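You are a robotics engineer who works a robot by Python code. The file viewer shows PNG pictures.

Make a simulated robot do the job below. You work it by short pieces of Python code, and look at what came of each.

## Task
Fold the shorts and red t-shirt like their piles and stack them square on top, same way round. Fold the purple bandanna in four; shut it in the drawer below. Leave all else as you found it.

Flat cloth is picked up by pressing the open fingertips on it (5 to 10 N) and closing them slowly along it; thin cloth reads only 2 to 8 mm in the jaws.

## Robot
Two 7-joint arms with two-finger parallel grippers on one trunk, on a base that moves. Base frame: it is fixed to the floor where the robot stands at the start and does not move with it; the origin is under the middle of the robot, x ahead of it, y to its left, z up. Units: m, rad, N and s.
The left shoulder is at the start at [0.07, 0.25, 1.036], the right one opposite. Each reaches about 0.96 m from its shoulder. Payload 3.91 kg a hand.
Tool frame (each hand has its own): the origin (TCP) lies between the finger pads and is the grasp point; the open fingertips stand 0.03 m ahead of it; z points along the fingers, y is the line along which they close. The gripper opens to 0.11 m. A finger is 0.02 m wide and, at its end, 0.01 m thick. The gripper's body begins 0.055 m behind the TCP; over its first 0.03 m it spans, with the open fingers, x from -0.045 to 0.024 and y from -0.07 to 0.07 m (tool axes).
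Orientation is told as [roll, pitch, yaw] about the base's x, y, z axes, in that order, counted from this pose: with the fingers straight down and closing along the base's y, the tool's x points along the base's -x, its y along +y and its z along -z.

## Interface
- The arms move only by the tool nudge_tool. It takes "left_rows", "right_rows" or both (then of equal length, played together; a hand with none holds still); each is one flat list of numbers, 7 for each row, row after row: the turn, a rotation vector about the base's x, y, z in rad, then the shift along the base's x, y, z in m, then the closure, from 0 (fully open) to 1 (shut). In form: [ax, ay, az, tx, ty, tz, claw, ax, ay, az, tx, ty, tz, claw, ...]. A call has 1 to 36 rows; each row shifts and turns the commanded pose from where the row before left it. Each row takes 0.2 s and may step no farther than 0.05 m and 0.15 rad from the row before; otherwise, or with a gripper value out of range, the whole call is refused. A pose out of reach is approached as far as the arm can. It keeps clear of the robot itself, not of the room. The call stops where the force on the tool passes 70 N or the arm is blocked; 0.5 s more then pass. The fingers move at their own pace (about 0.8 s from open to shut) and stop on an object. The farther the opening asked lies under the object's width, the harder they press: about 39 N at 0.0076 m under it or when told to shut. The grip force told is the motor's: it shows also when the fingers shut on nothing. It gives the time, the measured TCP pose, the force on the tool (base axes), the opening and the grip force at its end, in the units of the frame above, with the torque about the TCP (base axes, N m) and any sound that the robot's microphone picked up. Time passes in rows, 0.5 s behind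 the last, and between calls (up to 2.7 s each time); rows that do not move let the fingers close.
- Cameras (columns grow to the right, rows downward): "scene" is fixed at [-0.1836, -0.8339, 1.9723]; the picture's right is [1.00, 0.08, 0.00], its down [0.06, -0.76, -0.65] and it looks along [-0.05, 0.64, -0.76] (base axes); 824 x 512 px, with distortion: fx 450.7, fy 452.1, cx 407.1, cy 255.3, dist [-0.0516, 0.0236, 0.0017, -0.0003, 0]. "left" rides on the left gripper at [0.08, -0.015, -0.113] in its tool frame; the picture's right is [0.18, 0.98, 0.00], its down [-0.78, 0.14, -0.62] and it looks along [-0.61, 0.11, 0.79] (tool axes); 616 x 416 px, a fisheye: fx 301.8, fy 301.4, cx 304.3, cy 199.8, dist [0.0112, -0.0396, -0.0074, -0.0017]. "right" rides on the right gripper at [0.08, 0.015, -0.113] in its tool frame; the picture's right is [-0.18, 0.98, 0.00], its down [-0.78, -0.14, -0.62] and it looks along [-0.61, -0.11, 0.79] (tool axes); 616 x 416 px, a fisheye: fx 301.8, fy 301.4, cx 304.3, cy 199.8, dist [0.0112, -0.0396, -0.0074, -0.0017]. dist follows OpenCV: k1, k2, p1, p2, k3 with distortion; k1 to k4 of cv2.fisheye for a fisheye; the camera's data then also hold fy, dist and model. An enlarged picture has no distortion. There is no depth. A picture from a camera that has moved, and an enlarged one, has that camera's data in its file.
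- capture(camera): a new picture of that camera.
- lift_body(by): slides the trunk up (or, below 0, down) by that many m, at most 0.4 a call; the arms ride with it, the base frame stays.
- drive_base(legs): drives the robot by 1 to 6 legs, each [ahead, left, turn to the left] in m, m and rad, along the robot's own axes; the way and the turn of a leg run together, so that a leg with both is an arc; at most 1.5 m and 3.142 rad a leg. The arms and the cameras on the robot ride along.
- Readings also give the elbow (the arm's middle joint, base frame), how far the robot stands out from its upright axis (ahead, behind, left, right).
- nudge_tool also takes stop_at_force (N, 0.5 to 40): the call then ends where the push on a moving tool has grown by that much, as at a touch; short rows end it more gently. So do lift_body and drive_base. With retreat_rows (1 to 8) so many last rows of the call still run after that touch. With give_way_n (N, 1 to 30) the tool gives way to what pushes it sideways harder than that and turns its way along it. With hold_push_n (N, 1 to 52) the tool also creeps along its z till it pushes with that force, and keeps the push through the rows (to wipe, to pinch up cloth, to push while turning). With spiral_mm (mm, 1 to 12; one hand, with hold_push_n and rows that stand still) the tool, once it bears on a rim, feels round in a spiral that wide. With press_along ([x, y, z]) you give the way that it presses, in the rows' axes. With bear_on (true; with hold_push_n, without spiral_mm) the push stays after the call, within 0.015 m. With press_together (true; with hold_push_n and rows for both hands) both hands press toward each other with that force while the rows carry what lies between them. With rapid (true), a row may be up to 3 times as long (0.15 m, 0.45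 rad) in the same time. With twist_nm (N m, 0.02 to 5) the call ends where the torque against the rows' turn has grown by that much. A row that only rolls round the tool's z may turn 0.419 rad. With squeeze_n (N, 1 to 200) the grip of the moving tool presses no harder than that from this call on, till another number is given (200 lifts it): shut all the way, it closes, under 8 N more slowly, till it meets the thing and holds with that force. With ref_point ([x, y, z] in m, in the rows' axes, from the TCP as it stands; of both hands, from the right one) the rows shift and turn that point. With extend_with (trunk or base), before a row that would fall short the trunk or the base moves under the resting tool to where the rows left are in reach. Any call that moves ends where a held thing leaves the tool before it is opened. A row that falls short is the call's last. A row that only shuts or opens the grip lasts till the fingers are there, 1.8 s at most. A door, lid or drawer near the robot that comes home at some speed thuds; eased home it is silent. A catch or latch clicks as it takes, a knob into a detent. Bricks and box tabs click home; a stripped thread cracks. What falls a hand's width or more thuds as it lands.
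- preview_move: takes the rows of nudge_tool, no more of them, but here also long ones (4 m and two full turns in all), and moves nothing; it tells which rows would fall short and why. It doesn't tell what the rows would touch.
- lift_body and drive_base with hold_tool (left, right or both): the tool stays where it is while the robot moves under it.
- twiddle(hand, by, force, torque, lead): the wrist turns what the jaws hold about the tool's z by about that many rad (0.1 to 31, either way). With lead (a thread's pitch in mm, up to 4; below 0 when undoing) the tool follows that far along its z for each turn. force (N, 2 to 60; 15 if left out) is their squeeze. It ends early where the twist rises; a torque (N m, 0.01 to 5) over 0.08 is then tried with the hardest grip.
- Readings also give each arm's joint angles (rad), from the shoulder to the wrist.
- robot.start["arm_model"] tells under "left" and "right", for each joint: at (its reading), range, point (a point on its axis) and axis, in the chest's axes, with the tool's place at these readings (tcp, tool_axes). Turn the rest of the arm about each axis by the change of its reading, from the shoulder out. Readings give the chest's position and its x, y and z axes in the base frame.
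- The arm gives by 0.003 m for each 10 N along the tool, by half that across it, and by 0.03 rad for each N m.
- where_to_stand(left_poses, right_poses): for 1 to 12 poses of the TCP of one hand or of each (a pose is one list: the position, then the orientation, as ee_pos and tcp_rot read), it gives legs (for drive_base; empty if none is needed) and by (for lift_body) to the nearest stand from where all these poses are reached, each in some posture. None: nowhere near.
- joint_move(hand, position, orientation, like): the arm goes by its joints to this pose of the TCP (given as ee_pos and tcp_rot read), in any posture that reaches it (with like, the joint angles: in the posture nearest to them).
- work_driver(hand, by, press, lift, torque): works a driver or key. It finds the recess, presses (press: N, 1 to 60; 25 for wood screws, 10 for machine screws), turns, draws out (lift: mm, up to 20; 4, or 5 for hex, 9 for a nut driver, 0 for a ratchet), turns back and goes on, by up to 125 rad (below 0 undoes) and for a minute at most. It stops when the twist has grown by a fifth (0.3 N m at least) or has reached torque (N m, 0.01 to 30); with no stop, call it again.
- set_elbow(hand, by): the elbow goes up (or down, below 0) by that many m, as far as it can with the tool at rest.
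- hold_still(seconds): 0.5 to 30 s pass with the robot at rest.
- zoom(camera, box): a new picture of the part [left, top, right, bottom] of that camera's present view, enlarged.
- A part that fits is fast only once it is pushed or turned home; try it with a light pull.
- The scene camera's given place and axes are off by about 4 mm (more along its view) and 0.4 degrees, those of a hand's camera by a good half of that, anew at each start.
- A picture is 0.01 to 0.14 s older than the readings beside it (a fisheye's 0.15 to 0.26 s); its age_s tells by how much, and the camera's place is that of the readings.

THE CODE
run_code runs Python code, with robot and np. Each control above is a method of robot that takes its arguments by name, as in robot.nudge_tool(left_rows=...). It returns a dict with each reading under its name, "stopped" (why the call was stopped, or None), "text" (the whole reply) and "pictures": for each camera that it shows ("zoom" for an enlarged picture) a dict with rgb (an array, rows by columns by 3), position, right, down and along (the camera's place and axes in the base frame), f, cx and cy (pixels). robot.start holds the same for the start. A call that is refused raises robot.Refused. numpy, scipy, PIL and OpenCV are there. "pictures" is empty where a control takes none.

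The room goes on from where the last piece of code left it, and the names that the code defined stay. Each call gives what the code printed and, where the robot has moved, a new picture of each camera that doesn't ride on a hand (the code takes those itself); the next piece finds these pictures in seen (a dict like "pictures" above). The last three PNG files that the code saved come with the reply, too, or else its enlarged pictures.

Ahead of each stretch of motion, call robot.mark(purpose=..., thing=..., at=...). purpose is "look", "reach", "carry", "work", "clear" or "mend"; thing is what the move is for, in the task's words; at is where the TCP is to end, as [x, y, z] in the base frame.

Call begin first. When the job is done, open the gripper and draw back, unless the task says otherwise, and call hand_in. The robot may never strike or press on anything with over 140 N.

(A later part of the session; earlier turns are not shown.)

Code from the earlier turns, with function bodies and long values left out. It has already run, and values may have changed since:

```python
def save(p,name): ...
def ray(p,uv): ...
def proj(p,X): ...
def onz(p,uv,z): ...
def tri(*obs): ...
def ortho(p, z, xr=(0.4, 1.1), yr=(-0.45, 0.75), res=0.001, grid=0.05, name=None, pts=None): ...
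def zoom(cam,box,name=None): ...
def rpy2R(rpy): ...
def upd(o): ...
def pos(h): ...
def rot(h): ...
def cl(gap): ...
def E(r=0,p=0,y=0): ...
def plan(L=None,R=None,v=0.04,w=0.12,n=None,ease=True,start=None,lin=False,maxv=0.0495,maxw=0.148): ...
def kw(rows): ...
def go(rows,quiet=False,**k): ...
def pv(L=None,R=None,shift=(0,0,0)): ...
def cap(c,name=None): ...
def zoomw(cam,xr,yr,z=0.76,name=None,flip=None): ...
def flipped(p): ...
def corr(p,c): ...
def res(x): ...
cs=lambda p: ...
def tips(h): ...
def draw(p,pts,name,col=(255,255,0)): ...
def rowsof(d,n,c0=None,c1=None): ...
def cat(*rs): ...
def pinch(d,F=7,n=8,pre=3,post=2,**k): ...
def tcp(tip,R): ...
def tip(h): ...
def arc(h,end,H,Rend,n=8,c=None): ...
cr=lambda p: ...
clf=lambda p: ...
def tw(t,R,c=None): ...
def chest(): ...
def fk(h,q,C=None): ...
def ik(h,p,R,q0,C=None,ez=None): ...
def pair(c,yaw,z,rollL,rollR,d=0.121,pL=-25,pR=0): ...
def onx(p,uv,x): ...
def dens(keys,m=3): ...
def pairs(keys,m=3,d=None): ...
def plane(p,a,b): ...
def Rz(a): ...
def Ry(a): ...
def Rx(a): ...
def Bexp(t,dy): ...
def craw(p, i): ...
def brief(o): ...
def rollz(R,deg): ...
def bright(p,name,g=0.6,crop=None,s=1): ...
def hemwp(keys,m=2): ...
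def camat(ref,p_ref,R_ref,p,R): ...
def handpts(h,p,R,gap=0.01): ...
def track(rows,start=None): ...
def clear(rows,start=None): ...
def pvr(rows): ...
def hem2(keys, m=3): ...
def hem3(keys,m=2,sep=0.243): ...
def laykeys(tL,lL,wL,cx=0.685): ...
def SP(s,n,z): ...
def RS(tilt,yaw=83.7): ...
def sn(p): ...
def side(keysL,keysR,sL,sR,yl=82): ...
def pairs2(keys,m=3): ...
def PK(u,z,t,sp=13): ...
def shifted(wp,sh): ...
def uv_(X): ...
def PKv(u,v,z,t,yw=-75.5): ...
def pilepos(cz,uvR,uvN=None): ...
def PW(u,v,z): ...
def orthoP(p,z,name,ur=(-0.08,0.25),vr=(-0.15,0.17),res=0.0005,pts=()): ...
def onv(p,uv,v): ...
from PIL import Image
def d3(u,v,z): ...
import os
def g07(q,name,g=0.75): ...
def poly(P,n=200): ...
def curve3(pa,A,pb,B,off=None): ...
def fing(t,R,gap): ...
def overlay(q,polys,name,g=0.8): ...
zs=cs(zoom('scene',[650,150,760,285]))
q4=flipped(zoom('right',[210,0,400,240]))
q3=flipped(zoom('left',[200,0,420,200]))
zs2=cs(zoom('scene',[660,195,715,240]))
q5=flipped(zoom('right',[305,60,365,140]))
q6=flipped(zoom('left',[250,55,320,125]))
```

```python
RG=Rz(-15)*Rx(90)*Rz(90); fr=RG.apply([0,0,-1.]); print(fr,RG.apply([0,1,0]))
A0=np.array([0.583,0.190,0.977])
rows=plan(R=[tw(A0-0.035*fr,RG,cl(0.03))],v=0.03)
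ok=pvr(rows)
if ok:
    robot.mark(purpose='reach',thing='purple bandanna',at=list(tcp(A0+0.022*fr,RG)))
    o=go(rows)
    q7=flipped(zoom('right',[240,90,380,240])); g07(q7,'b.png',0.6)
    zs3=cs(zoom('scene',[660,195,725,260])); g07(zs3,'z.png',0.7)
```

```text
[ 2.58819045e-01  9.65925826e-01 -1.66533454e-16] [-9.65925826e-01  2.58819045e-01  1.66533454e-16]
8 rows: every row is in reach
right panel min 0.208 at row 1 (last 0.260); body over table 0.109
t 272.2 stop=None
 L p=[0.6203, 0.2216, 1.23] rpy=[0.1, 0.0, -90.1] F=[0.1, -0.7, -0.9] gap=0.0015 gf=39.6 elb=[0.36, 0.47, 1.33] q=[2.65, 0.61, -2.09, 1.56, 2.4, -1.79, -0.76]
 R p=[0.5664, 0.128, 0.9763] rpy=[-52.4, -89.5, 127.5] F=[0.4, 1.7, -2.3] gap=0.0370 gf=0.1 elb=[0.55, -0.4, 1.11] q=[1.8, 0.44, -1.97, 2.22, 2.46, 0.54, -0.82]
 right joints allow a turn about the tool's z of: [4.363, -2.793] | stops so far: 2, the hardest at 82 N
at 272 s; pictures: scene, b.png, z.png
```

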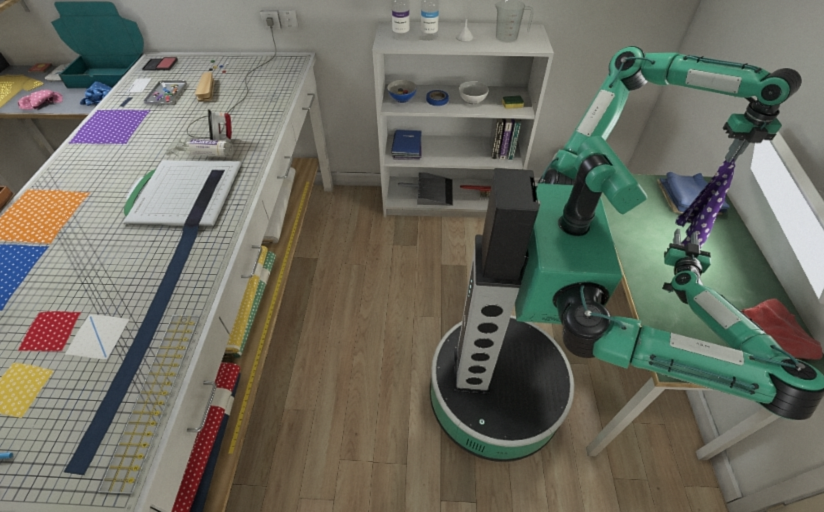

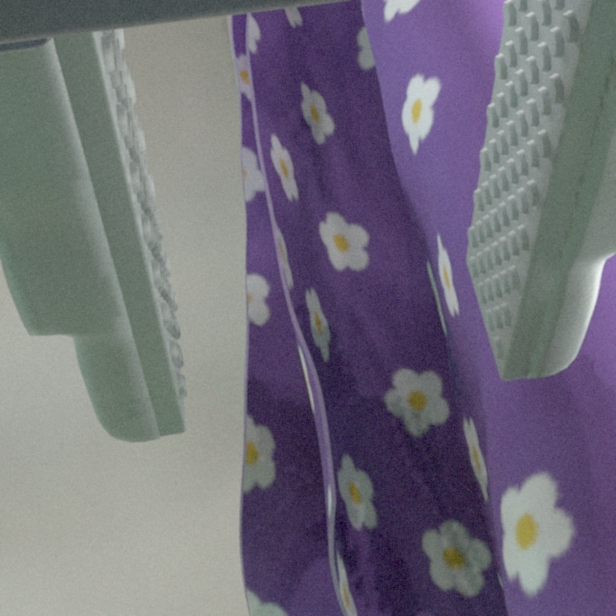

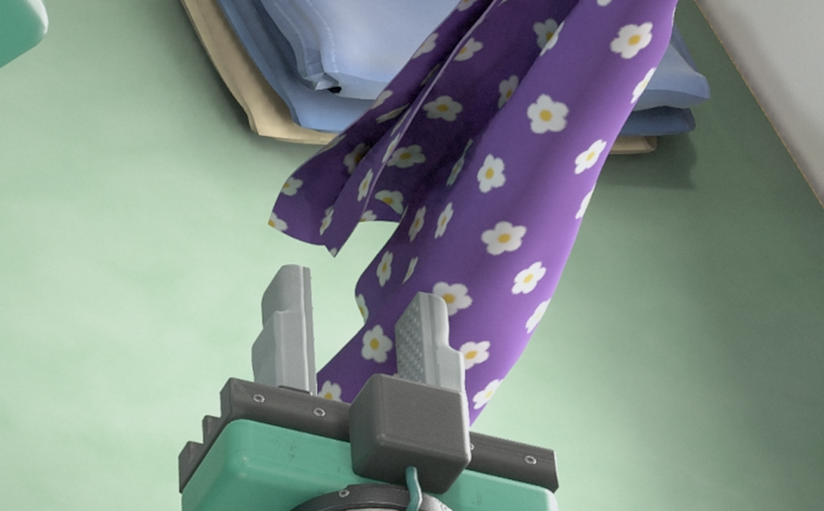

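```python
q8=flipped(zoom('right',[230,10,380,170])); g07(q8,'b.png',0.6)
print(proj(q8,np.array([[0.583,0.192,0.9642]])))
F=fing(tip('right'),rot('right'),0.03); overlay(zs3,F,'z.png')
```

```text
[[319.62808461 186.61485546]]
at 272 s; pictures: b.png, z.png
```

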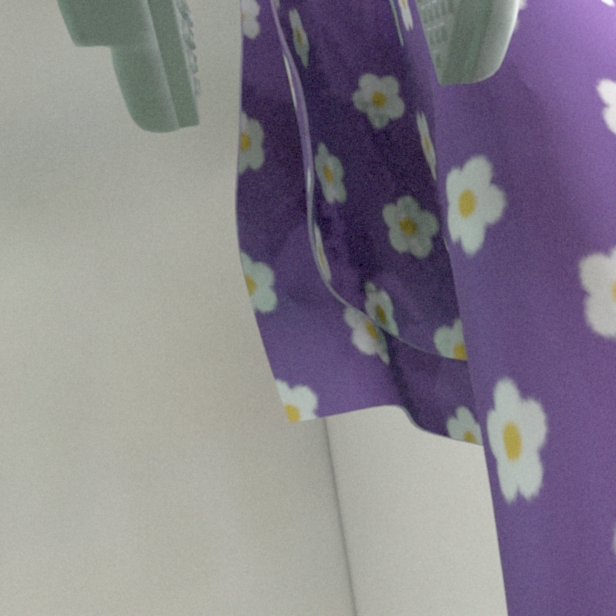

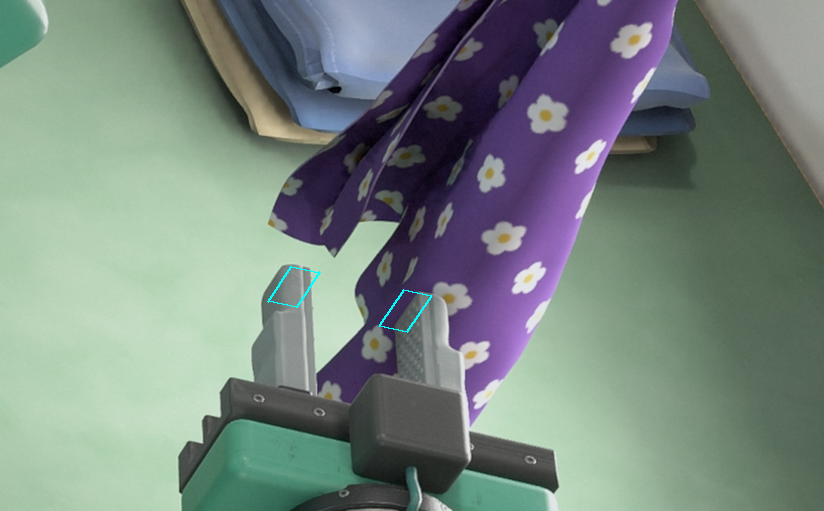

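```python
XA,e=tri((q8,(310,197)),(zs3,(333,256))); print(XA,e,tri((q8,(310,197)),(q5,(280,387))))
print(tri((q8,(321,256)),(zs3,(327,220))),tri((q8,(290,80)),(zs3,(365,185))),tri((q8,(328,174)),(zs3,(406,156))),tri((q8,(380,312)),(zs3,(392,200))))
TA=np.array([XA[0],XA[1],XA[2]+0.012])+0.023*fr; print(TA)
rows=plan(R=[tw(TA,RG,cl(0.024))],v=0.012)
o=go(rows)
q9=flipped(zoom('right',[230,60,380,220])); g07(q9,'b.png',0.6)
zs4=cs(zoom('scene',[660,195,725,260])); g07(zs4,'z.png',0.7)
```

```text
[0.583  0.1935 0.9636] [0.0018, 0.0018] (array([0.5811, 0.1933, 0.963 ]), [0.0002, 0.0002])
(array([0.5907, 0.2179, 0.9597]), [0.0011, 0.0011]) (array([0.5855, 0.2031, 0.9939]), [0.0008, 0.0008]) (array([0.6068, 0.2307, 0.9857]), [0.0071, 0.0071]) (array([0.6166, 0.2376, 0.9547]), [0.0083, 0.0083])
[0.58895284 0.21571629 0.9756    ]
t 275.2 stop=None
 L p=[0.6203, 0.222, 1.23] rpy=[0.1, 0.0, -90.1] F=[0.1, -0.7, -0.9] gap=0.0015 gf=39.4 elb=[0.36, 0.47, 1.33] q=[2.66, 0.61, -2.09, 1.56, 2.4, -1.79, -0.76]
 R p=[0.5802, 0.1864, 0.9763] rpy=[134.0, -89.8, -58.9] F=[0.3, 1.7, -2.4] gap=0.0229 gf=0.1 elb=[0.57, -0.34, 1.11] q=[1.8, 0.29, -1.95, 2.09, 2.51, 0.57, -0.81]
 right joints allow a turn about the tool's z of: [4.363, -2.967] | stops so far: 2, the hardest at 82 N
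at 275 s; pictures: scene, b.png, z.png
```

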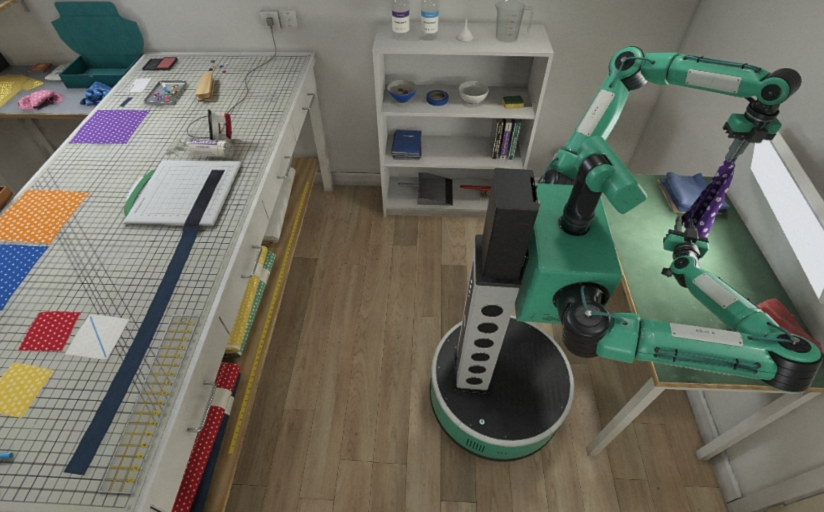

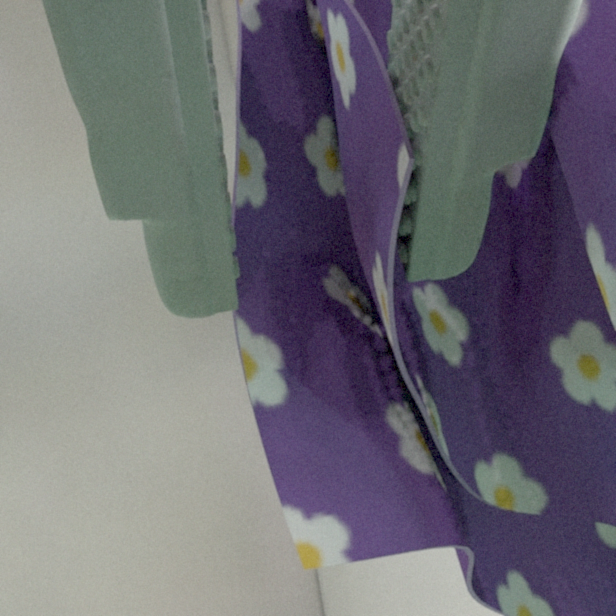

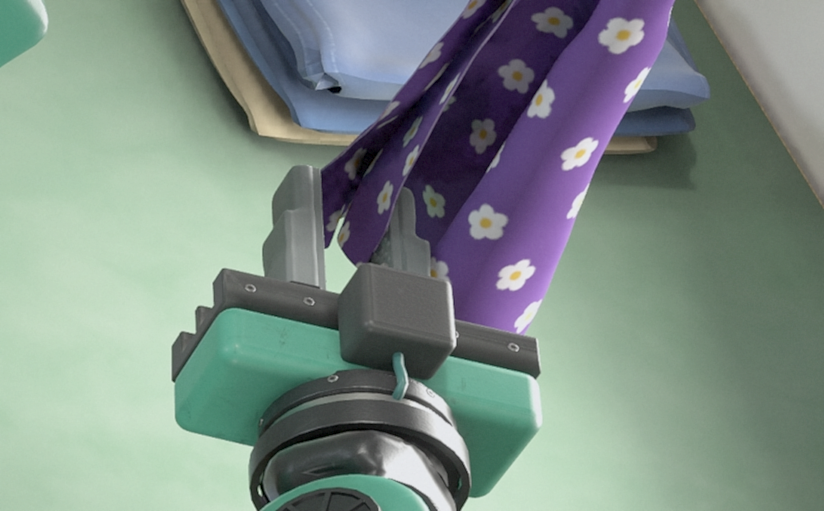

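```python
cr=RG.apply([0,1,0])
r=cat(rowsof({'right':-0.004*cr},3,None,1.0),rowsof({'right':[0,0,0]},3,1.0,1.0))
o=go(r,squeeze_n=30)
l0=tip('left'); r0=tip('right'); print(np.linalg.norm(l0-r0))
l1=np.array([0.55,0.37,1.07])
Lw=[];Rw=[]
for s in np.linspace(0,1,7)[1:]:
    ph=np.radians(90*s); lt=l0+(l1-l0)*s; d=0.222+0.008*s
    rt=lt+np.array([(r0[0]-l0[0])*(1-s),-d*np.sin(ph)+(r0[1]-l0[1])*(1-s),-d*np.cos(ph)])
    Lw.append(tw(lt,Rz(-90),1.0)); Rw.append(tw(rt,Rz(-15*(1-s))*Rx(90*(1-s))*Rz(90),1.0))
rows=plan(L=Lw,R=Rw,v=0.025,w=0.11)
ok=pvr(rows)
q9=flipped(zoom('right',[230,60,380,220])); g07(q9,'b.png',0.6)
```

```text
t 276.5 stop=None
 L p=[0.6203, 0.222, 1.23] rpy=[0.1, 0.0, -90.1] F=[0.1, -0.7, -0.9] gap=0.0015 gf=38.7 elb=[0.36, 0.47, 1.33] q=[2.66, 0.61, -2.09, 1.56, 2.4, -1.79, -0.76]
 R p=[0.5846, 0.1853, 0.9762] rpy=[75.1, -89.7, 0.0] F=[0.5, 1.6, -2.5] gap=0.0018 gf=39.0 elb=[0.57, -0.34, 1.11] q=[1.79, 0.29, -1.95, 2.08, 2.5, 0.55, -0.81]
 left_mean force: [0.15, -0.65, -0.93] | right_mean force: [0.48, 1.65, -2.43] | right joints allow a turn about the tool's z of: [4.363, -2.967] | stops so far: 2, the hardest at 82 N
0.2257197545883082
16 rows: every row is in reach
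left panel min 0.242 at row 6 (last 0.261); body over table 0.411
right panel min 0.225 at row 8 (last 0.247); body over table 0.124
at 277 s; pictures: scene, b.png
```

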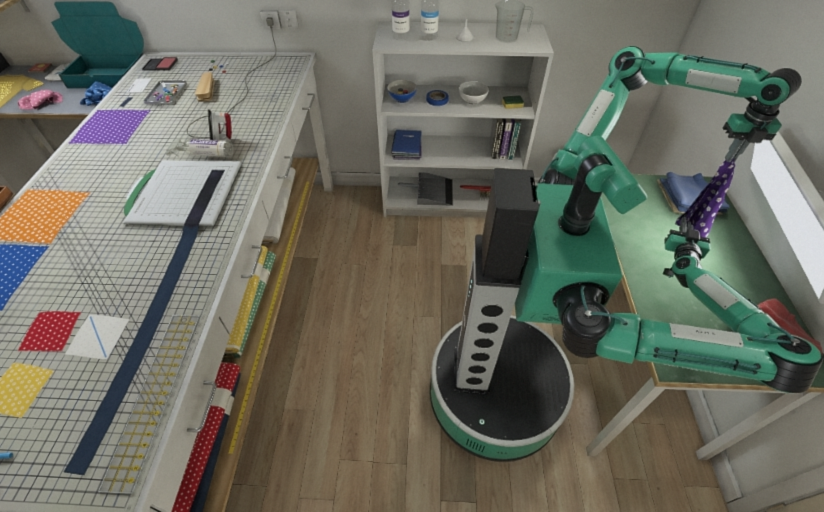

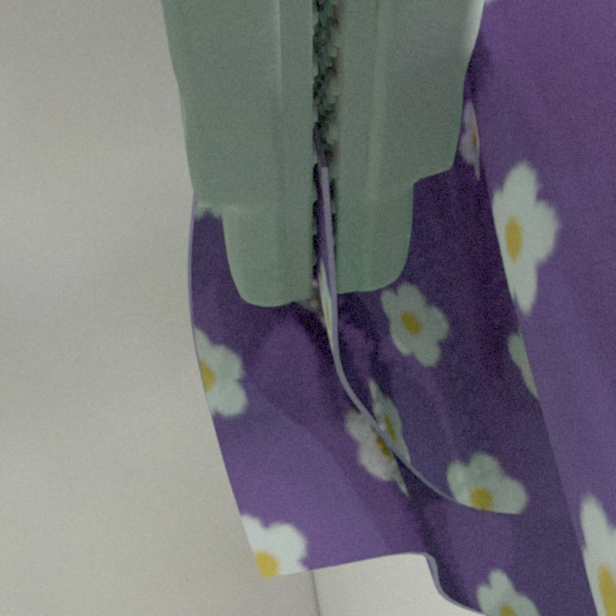

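```python
robot.mark(purpose='work',thing='purple bandanna',at=[0.55,0.14,1.10])
o=go(rows)
zs=cs(zoom('scene',[600,150,780,310])); g07(zs,'z.png',0.75)
pl=cap('left','l.png'); pr=cap('right','r.png')
a=Image.open('l.png'); b=Image.open('r.png'); I=Image.new('RGB',(a.width*2,a.height)); I.paste(a,(0,0)); I.paste(b,(a.width,0)); I.save('lr.png'); os.remove('l.png'); os.remove('r.png')
```

```text
t 281.2 stop=None
 L p=[0.5493, 0.3685, 1.1005] rpy=[0.1, 0.0, -90.0] F=[0.4, -0.6, -0.8] gap=0.0015 gf=39.0 elb=[0.29, 0.61, 1.19] q=[2.62, 1.14, -2.08, 1.99, 2.12, -1.83, -0.75]
 R p=[0.5498, 0.1398, 1.1] rpy=[0.0, -0.4, 89.9] F=[0.0, 0.0, -0.3] gap=0.0018 gf=39.3 elb=[0.44, -0.21, 1.34] q=[2.47, -0.03, -1.88, 1.53, 2.51, -1.38, -0.26]
 left joints allow a turn about the tool's z of: [2.269, -3.316] | right joints allow a turn about the tool's z of: [3.491, -3.142] | stops so far: 2, the hardest at 82 N
at 282 s; pictures: scene, z.png, lr.png
```

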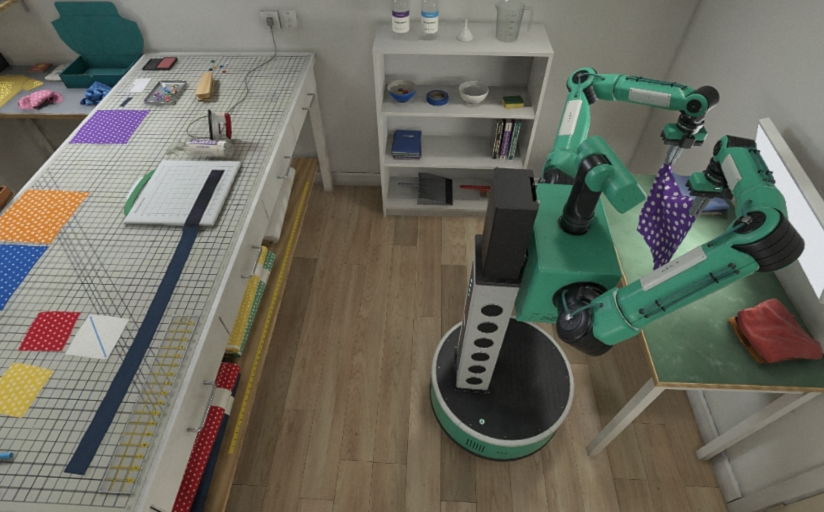

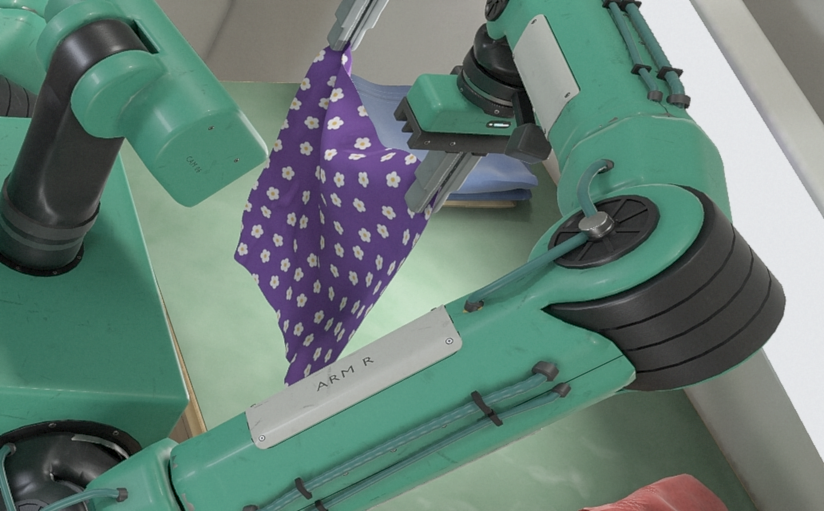

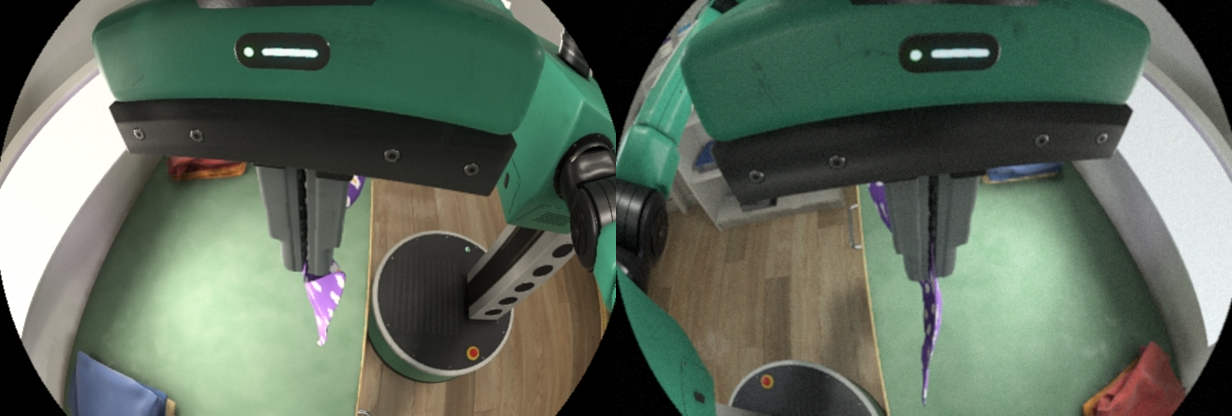

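```python
qa=flipped(zoom('left',[250,50,340,170])); g07(qa,'a.png',0.9)
qb=flipped(zoom('right',[250,0,370,160])); g07(qb,'b.png',0.7)
zs=cs(zoom('scene',[630,160,720,275])); g07(zs,'z.png',0.75)
```

```text
at 282 s; pictures: a.png, b.png, z.png
```

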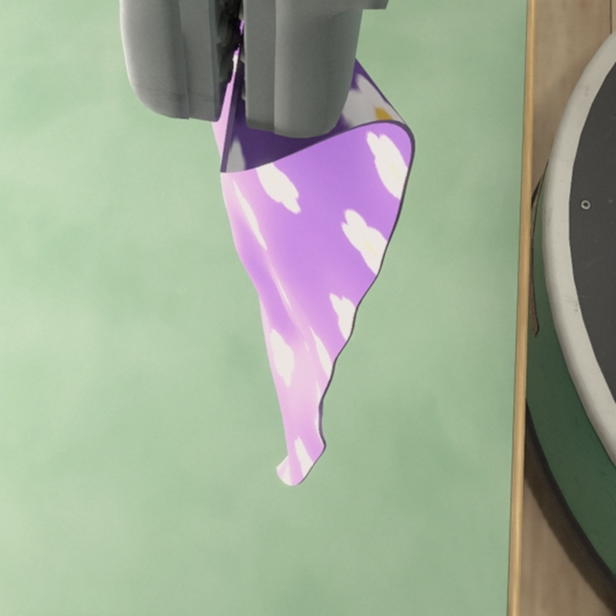

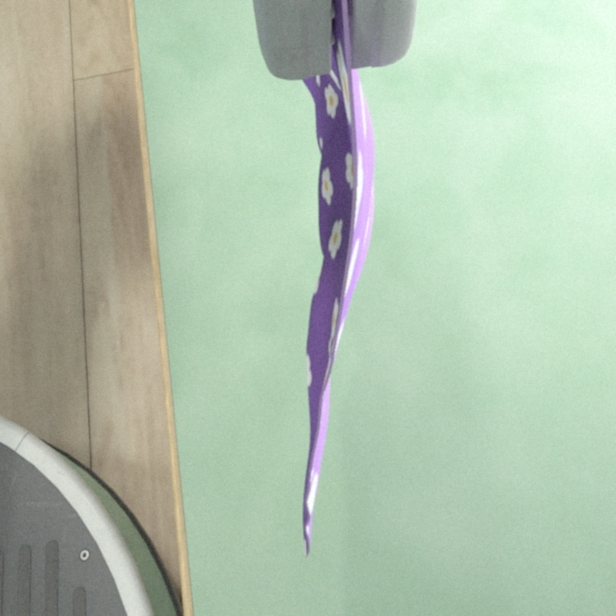

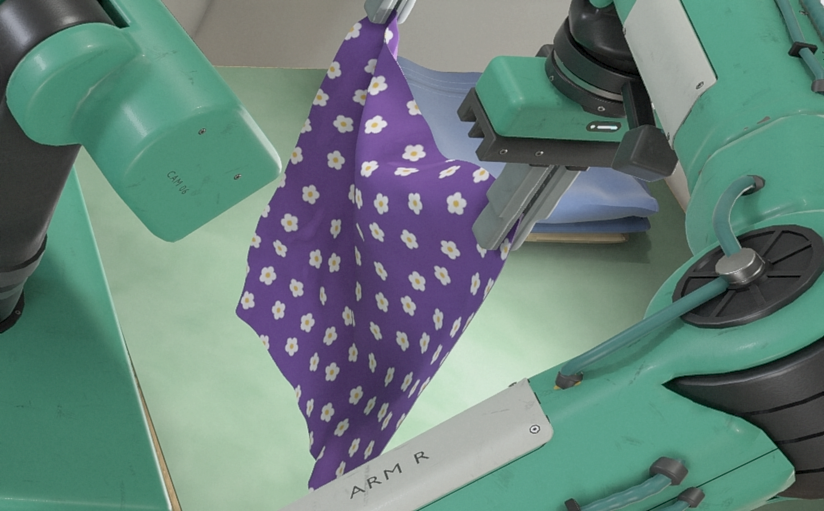

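```python
print(tri((qa,(277,470)),(zs,(237,313))),tri((qa,(295,485)),(zs,(237,313))), tip('left'))
d=ray(qa,[(222,172)])[0]; print(qa['position']+d*(tip('left')[0]-qa['position'][0])/d[0], [qa['position']+d*t for t in (0.16,0.17,0.18)])
d=ray(qb,[(307,555)])[0]; print([ (qb['position']+d*(z-qb['position'][2])/d[2]).round(3) for z in (0.80,0.815,0.83)])
```

```text
(array([0.5472, 0.3442, 0.7888]), [0.0027, 0.0027]) (array([0.5443, 0.3457, 0.7883]), [0.0006, 0.0006]) [0.54936    0.36849999 1.07050006]
[0.54936    0.39141434 1.08887123] [array([0.55164493, 0.38223528, 1.06890157]), array([0.55267898, 0.37808123, 1.05986417]), array([0.55371304, 0.37392719, 1.05082677])]
[array([0.528, 0.075, 0.8  ]), array([0.529, 0.075, 0.815]), array([0.529, 0.074, 0.83 ])]
at 282 s; pictures: none, as the robot has not moved
```

```python
yL,yR=0.378,0.122
def both(x,z,pit=0,ang=None,sep=0.0,c=1.0,dl=0.012,tl=15,tr_=3):
    # ang: direction (deg from vertical, + toward +x) in which the cloth's top end points
    a=np.radians(pit if ang is None else ang); u=np.array([np.sin(a),0,np.cos(a)])
    return (tw(np.array([x,yL+sep/2,z])+dl*u,Ry(pit)*Rx(tl)*Rz(-90),c), tw(np.array([x,yR-sep/2,z]),Ry(pit)*Rx(tr_)*Rz(90),c))
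W=[both(0.545,1.045),both(0.565,1.015,0,5),both(0.63,0.972,0,15),both(0.695,0.918,0,20),both(0.75,0.866,0,25)]
rows=plan(L=[w[0] for w in W],R=[w[1] for w in W],v=0.018,w=0.06)
ok=pvr(rows)
```

```text
22 rows: every row is in reach
left panel min 0.044 at row 22 (last 0.044); body over table 0.207
right panel min 0.036 at row 22 (last 0.036); body over table 0.206
at 282 s; pictures: scene
```

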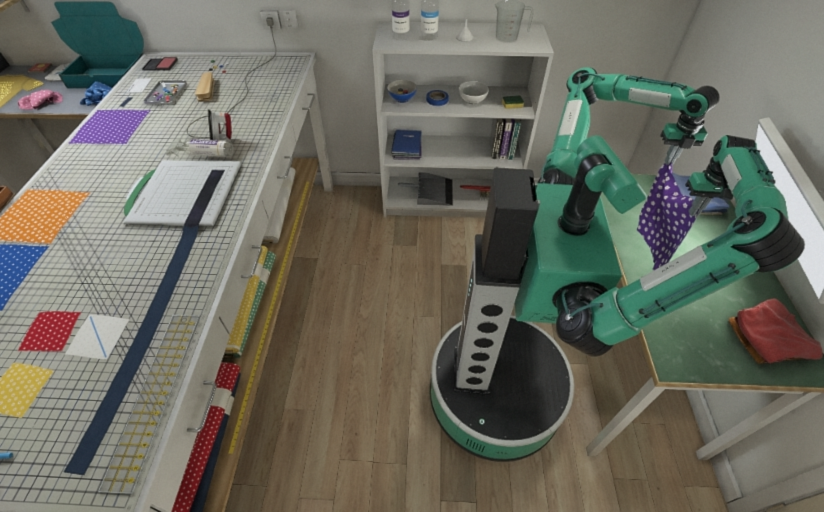

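```python
w=both(0.545,1.05)
rows=plan(L=[w[0]],R=[w[1]],v=0.012,w=0.06)
o=go(rows)
zs=cs(zoom('scene',[625,160,725,285])); g07(zs,'z.png',0.75)
qa=flipped(zoom('left',[240,40,360,200])); g07(qa,'a.png',0.9)
qb=flipped(zoom('right',[240,0,380,180])); g07(qb,'b.png',0.7)
```

```text
t 283.7 stop=None
 L p=[0.5447, 0.3704, 1.0905] rpy=[0.0, 15.1, -90.1] F=[0.2, -0.5, -0.8] gap=0.0015 gf=39.4 elb=[0.31, 0.6, 1.21] q=[2.62, 1.06, -2.11, 2.06, 2.0, -1.93, -0.7]
 R p=[0.5447, 0.1204, 1.0806] rpy=[0.0, -2.9, 90.3] F=[0.2, -0.1, -0.4] gap=0.0018 gf=38.8 elb=[0.45, -0.24, 1.34] q=[2.46, 0.04, -1.88, 1.65, 2.47, -1.3, -0.24]
 left joints allow a turn about the tool's z of: [2.269, -3.84] | right joints allow a turn about the tool's z of: [3.491, -3.142] | stops so far: 2, the hardest at 82 N
at 284 s; pictures: scene, z.png, a.png, b.png
```

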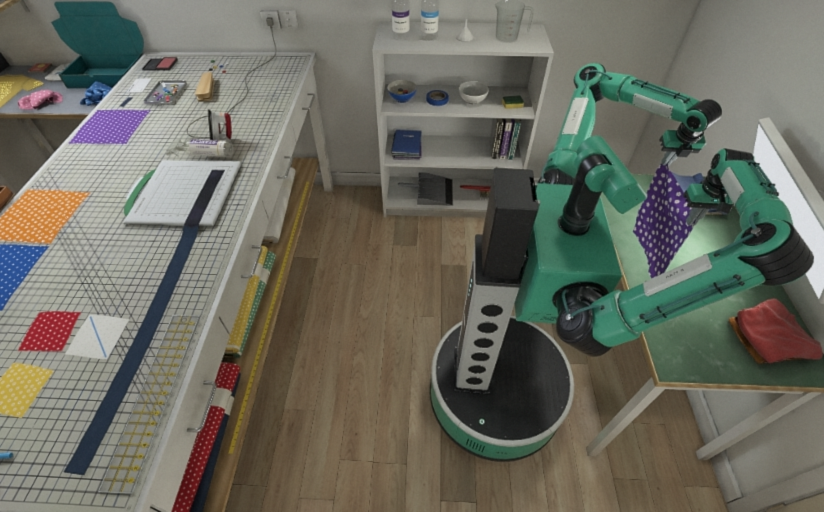

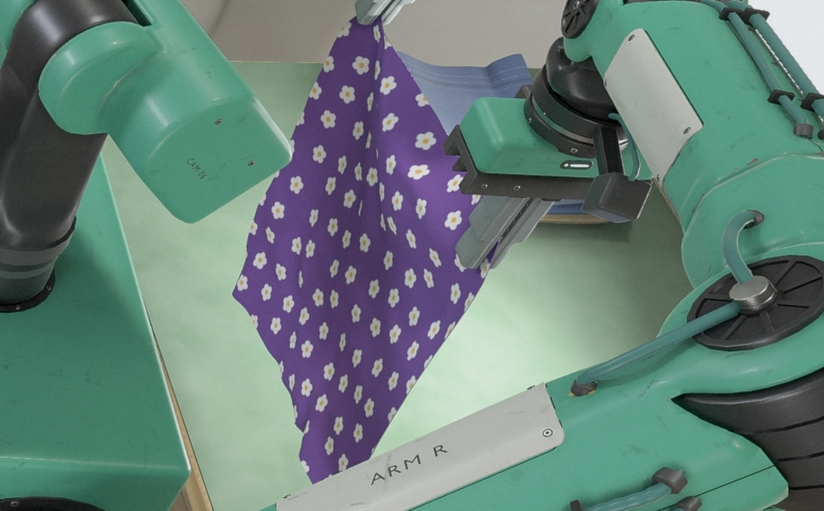

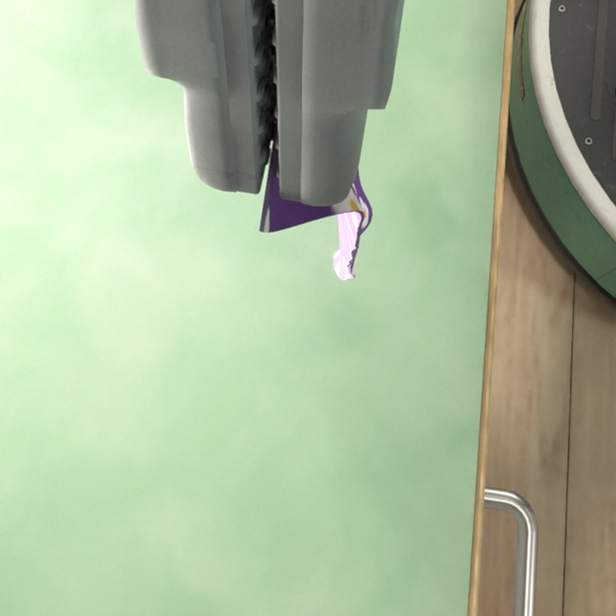

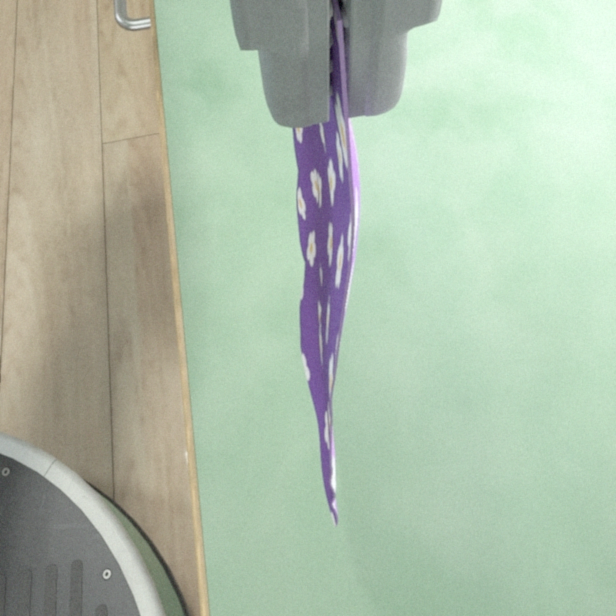

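```python
print('D',tri((qa,(336,265)),(zs,(233,295))))
d=ray(qb,[(336,524)])[0]; print('B',[ (qb['position']+d*(z-qb['position'][2])/d[2]).round(3) for z in (0.78,0.79)], tip('left'),tip('right'))
hl=zoomw('left',(0.38,0.50),(0.38,0.60),0.68); g07(hl,'a.png',0.8)
hr=zoomw('right',(0.38,0.50),(0.36,0.62),0.68); g07(hr,'b.png',0.7)
zs1=cs(zoom('scene',[650,155,710,215])); g07(zs1,'z.png',0.75)
```

```text
D (array([0.5404, 0.3517, 0.7709]), [0.0031, 0.0031])
B [array([0.537, 0.077, 0.78 ]), array([0.537, 0.076, 0.79 ])] [0.54471719 0.37819934 1.06153157] [0.54469204 0.12192932 1.05063901]
at 284 s; pictures: a.png, b.png, z.png
```

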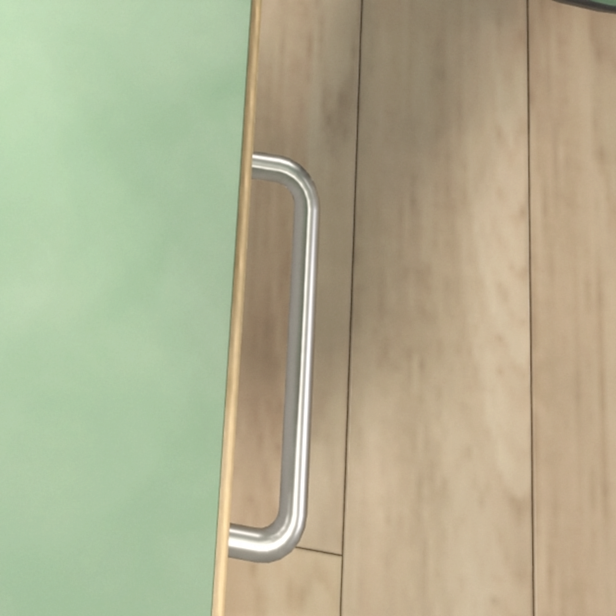

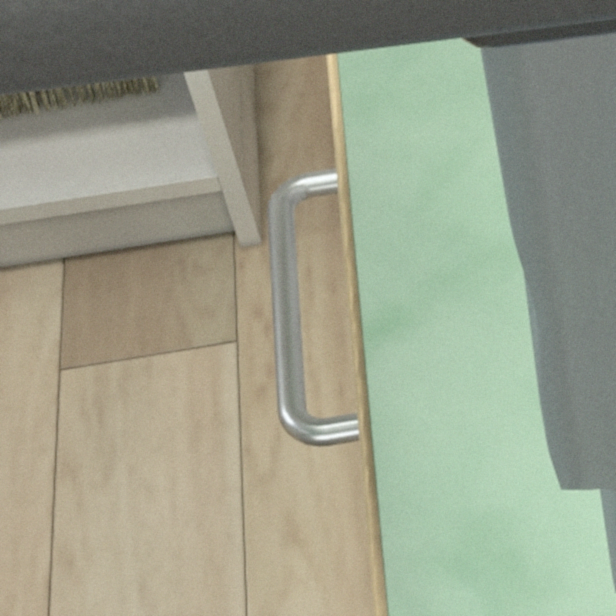

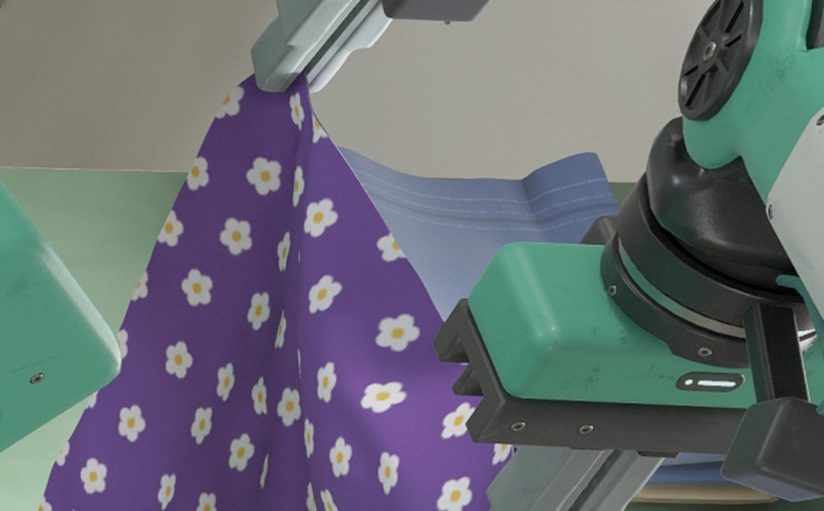

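```python
print(tri((hl,(280,169)),(hr,(325,431))),tri((hl,(262,544)),(hr,(312,186))),tri((hl,(305,205)),(hr,(293,405))),tri((hl,(293,510)),(hr,(282,212))))
DL=0.024
W=[both(0.565,1.015,0,5,dl=DL),both(0.63,0.972,0,15,dl=DL),both(0.695,0.918,0,20,dl=DL),both(0.745,0.870,0,25,dl=DL)]
rows=plan(L=[w[0] for w in W],R=[w[1] for w in W],v=0.018,w=0.06)
ok=pvr(rows)
if ok:
    robot.mark(purpose='work',thing='purple bandanna',at=[0.745,0.122,0.90])
    o=go(rows)
    zs=cs(zoom('scene',[630,190,780,310])); g07(zs,'z.png',0.8)
    pl=cap('left','l.png'); pr=cap('right','r.png')
    a=Image.open('l.png'); b=Image.open('r.png'); I=Image.new('RGB',(a.width*2,a.height)); I.paste(a,(0,0)); I.paste(b,(a.width,0)); I.save('lr.png'); os.remove('l.png'); os.remove('r.png')
```

```text
(array([0.4456, 0.4304, 0.663 ]), [0.0023, 0.0023]) (array([0.4421, 0.5493, 0.6617]), [0.0011, 0.0011]) (array([0.4356, 0.4409, 0.6664]), [0.0024, 0.0024]) (array([0.4315, 0.5376, 0.6617]), [0.002, 0.002])
18 rows: every row is in reach
left panel min 0.043 at row 18 (last 0.043); body over table 0.222
right panel min 0.041 at row 18 (last 0.041); body over table 0.210
t 288.1 stop=None
 L p=[0.7552, 0.3701, 0.9201] rpy=[0.1, 15.0, -90.0] F=[0.0, -0.6, -0.7] gap=0.0015 gf=38.5 elb=[0.45, 0.53, 1.17] q=[2.09, 0.79, -2.15, 1.59, 1.72, -1.55, -0.88]
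 R p=[0.7458, 0.1202, 0.8994] rpy=[-0.3, -2.9, 90.3] F=[-0.2, -0.1, -0.2] gap=0.0018 gf=38.3 elb=[0.55, -0.19, 1.2] q=[2.03, -0.1, -2.13, 1.2, 2.27, -1.2, -0.54]
 left joints allow a turn about the tool's z of: [2.094, -3.84] | right joints allow a turn about the tool's z of: [3.84, -2.618] | stops so far: 2, the hardest at 82 N
at 288 s; pictures: scene, z.png, lr.png
```

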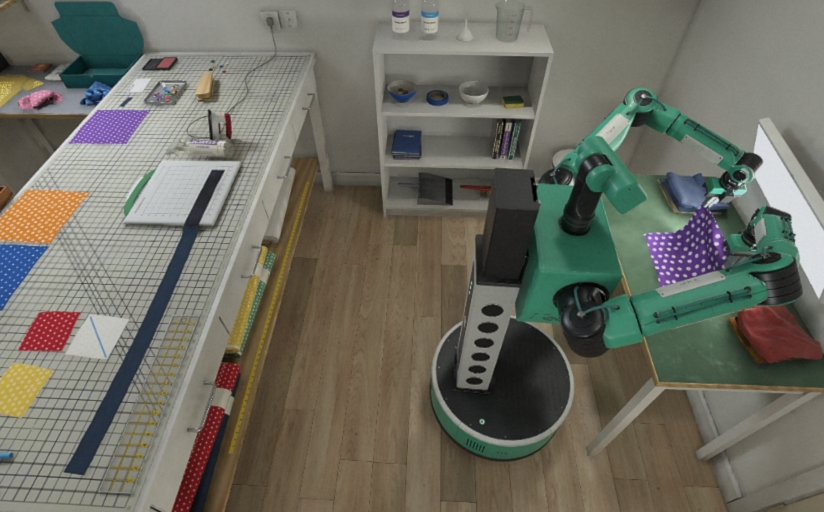

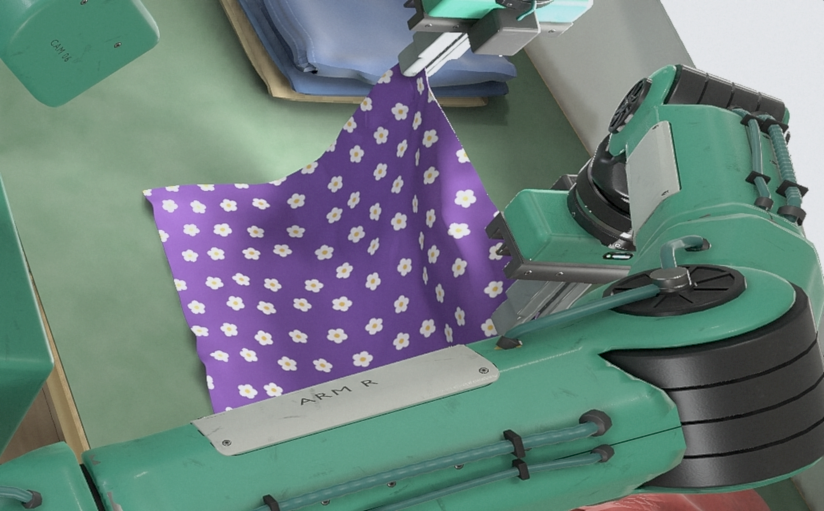

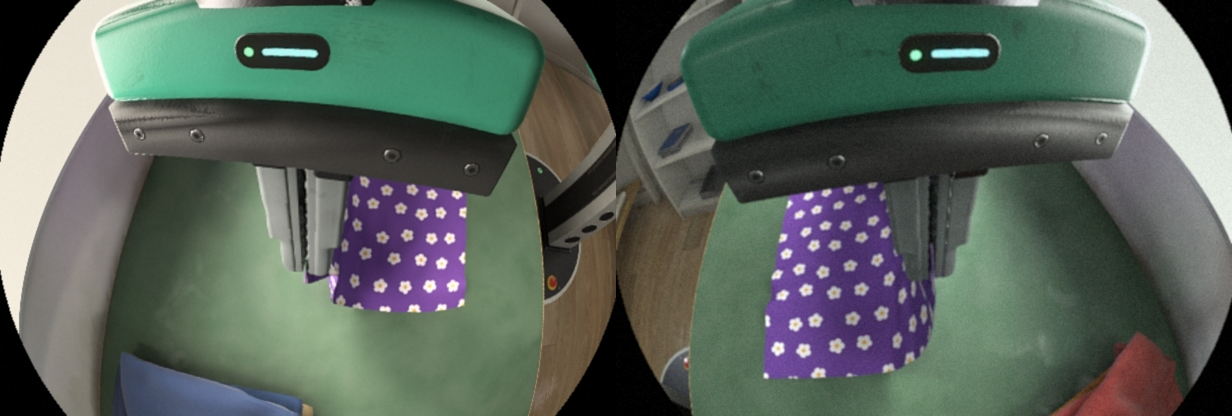

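```python
ql=zoomw('left',(0.52,0.76),(0.22,0.42),0.742); qr=zoomw('right',(0.52,0.76),(0.05,0.27),0.742)
ortho(ql,0.743,xr=(0.50,0.78),yr=(0.22,0.44),res=0.0005,grid=0.02,name='a.png')
ortho(qr,0.743,xr=(0.50,0.78),yr=(0.04,0.26),res=0.0005,grid=0.02,name='b.png')
a=Image.open('a.png'); b=Image.open('b.png'); I=Image.new('RGB',(a.width*2,a.height)); I.paste(a,(0,0)); I.paste(b,(a.width,0)); I.save('lr.png'); os.remove('a.png'); os.remove('b.png')
ortho(zs,0.743,xr=(0.50,0.78),yr=(0.04,0.44),res=0.0005,grid=0.02,name='c.png')
print(tip('left'),tip('right'))
```

```text
[0.75526158 0.37787036 0.89112384] [0.74594204 0.12173008 0.86943938]
at 288 s; pictures: lr.png, c.png
```

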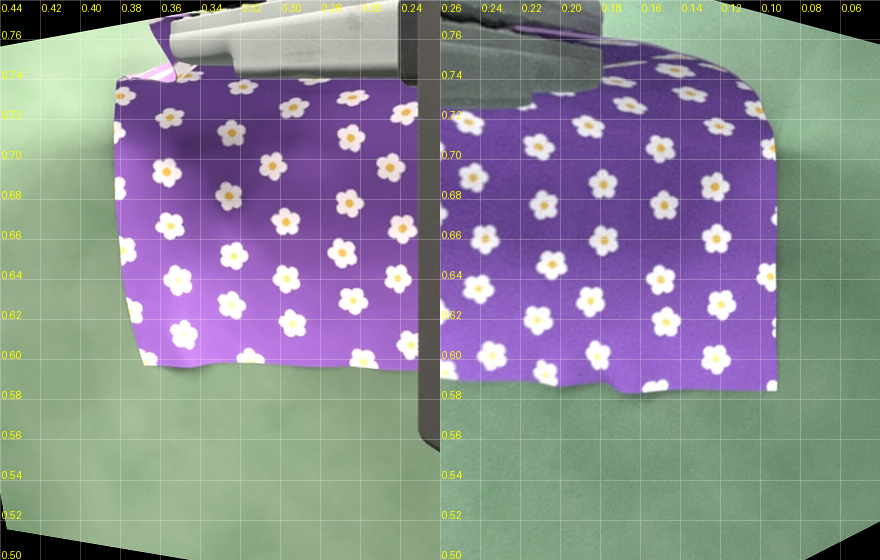

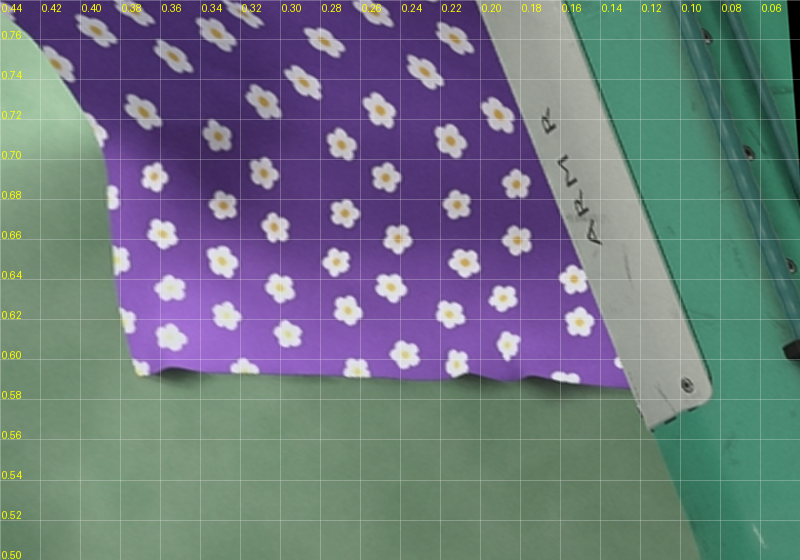

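```python
def pw(l,r,pit,tl=15,c=1.0):
    return (tw(np.array(l),Ry(pit)*Rx(tl)*Rz(-90),c), tw(np.array(r),Ry(pit)*Rx(3)*Rz(90),c))
W=[pw((0.700,0.373,0.872),(0.700,0.116,0.854),-15),pw((0.643,0.367,0.820),(0.651,0.109,0.810),-33,13),pw((0.606,0.364,0.775),(0.616,0.105,0.772),-43,11),pw((0.598,0.363,0.760),(0.607,0.104,0.759),-45,10)]
rows=plan(L=[w[0] for w in W],R=[w[1] for w in W],v=0.014,w=0.07)
ok=pvr(rows)
```

```text
19 rows: every row is in reach
left panel min 0.052 at row 1 (last 0.355); body over table 0.021
right panel min 0.049 at row 1 (last 0.335); body over table 0.023
at 288 s; pictures: scene
```

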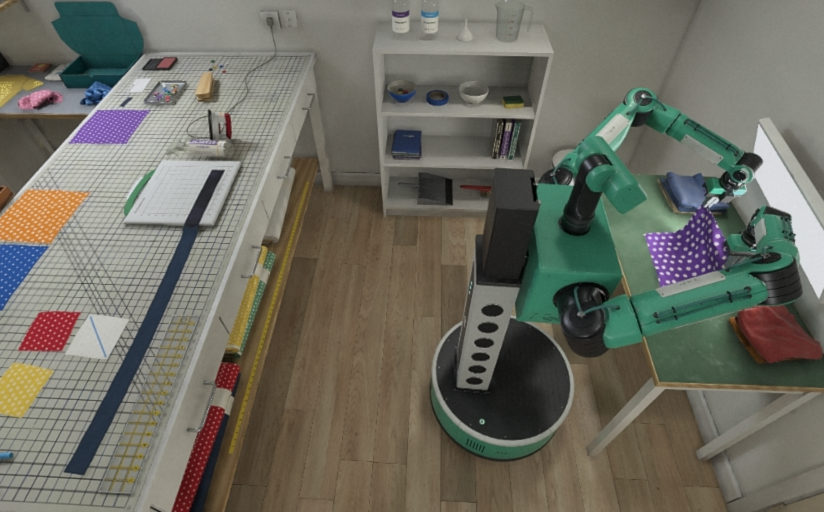

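```python
robot.mark(purpose='work',thing='purple bandanna',at=list(W[-1][1][0]))
o=go(rows)
zs=cs(zoom('scene',[620,205,760,315])); g07(zs,'z.png',0.8)
ql=zoomw('left',(0.56,0.75),(0.27,0.41),0.75); qr=zoomw('right',(0.56,0.75),(0.06,0.20),0.75)
g07(ql,'a.png',0.85); g07(qr,'b.png',0.7)
```

```text
t 292.5 stop=None
 L p=[0.5771, 0.3577, 0.7816] rpy=[45.2, 6.9, -82.8] F=[0.0, -0.9, -0.8] gap=0.0015 gf=38.8 elb=[0.3, 0.64, 1.03] q=[1.66, 1.35, -2.13, 2.49, 0.36, -1.27, -0.04]
 R p=[0.5852, 0.1026, 0.7803] rpy=[-44.9, -2.6, 92.2] F=[-0.1, 0.2, -1.2] gap=0.0018 gf=39.3 elb=[0.55, -0.15, 1.18] q=[2.0, -0.21, -2.21, 2.04, 0.93, -1.23, 0.9]
 left joints allow a turn about the tool's z of: [2.967, -3.142] | right joints allow a turn about the tool's z of: [3.665, -0.698] | stops so far: 2, the hardest at 82 N
at 293 s; pictures: scene, z.png, a.png, b.png
```

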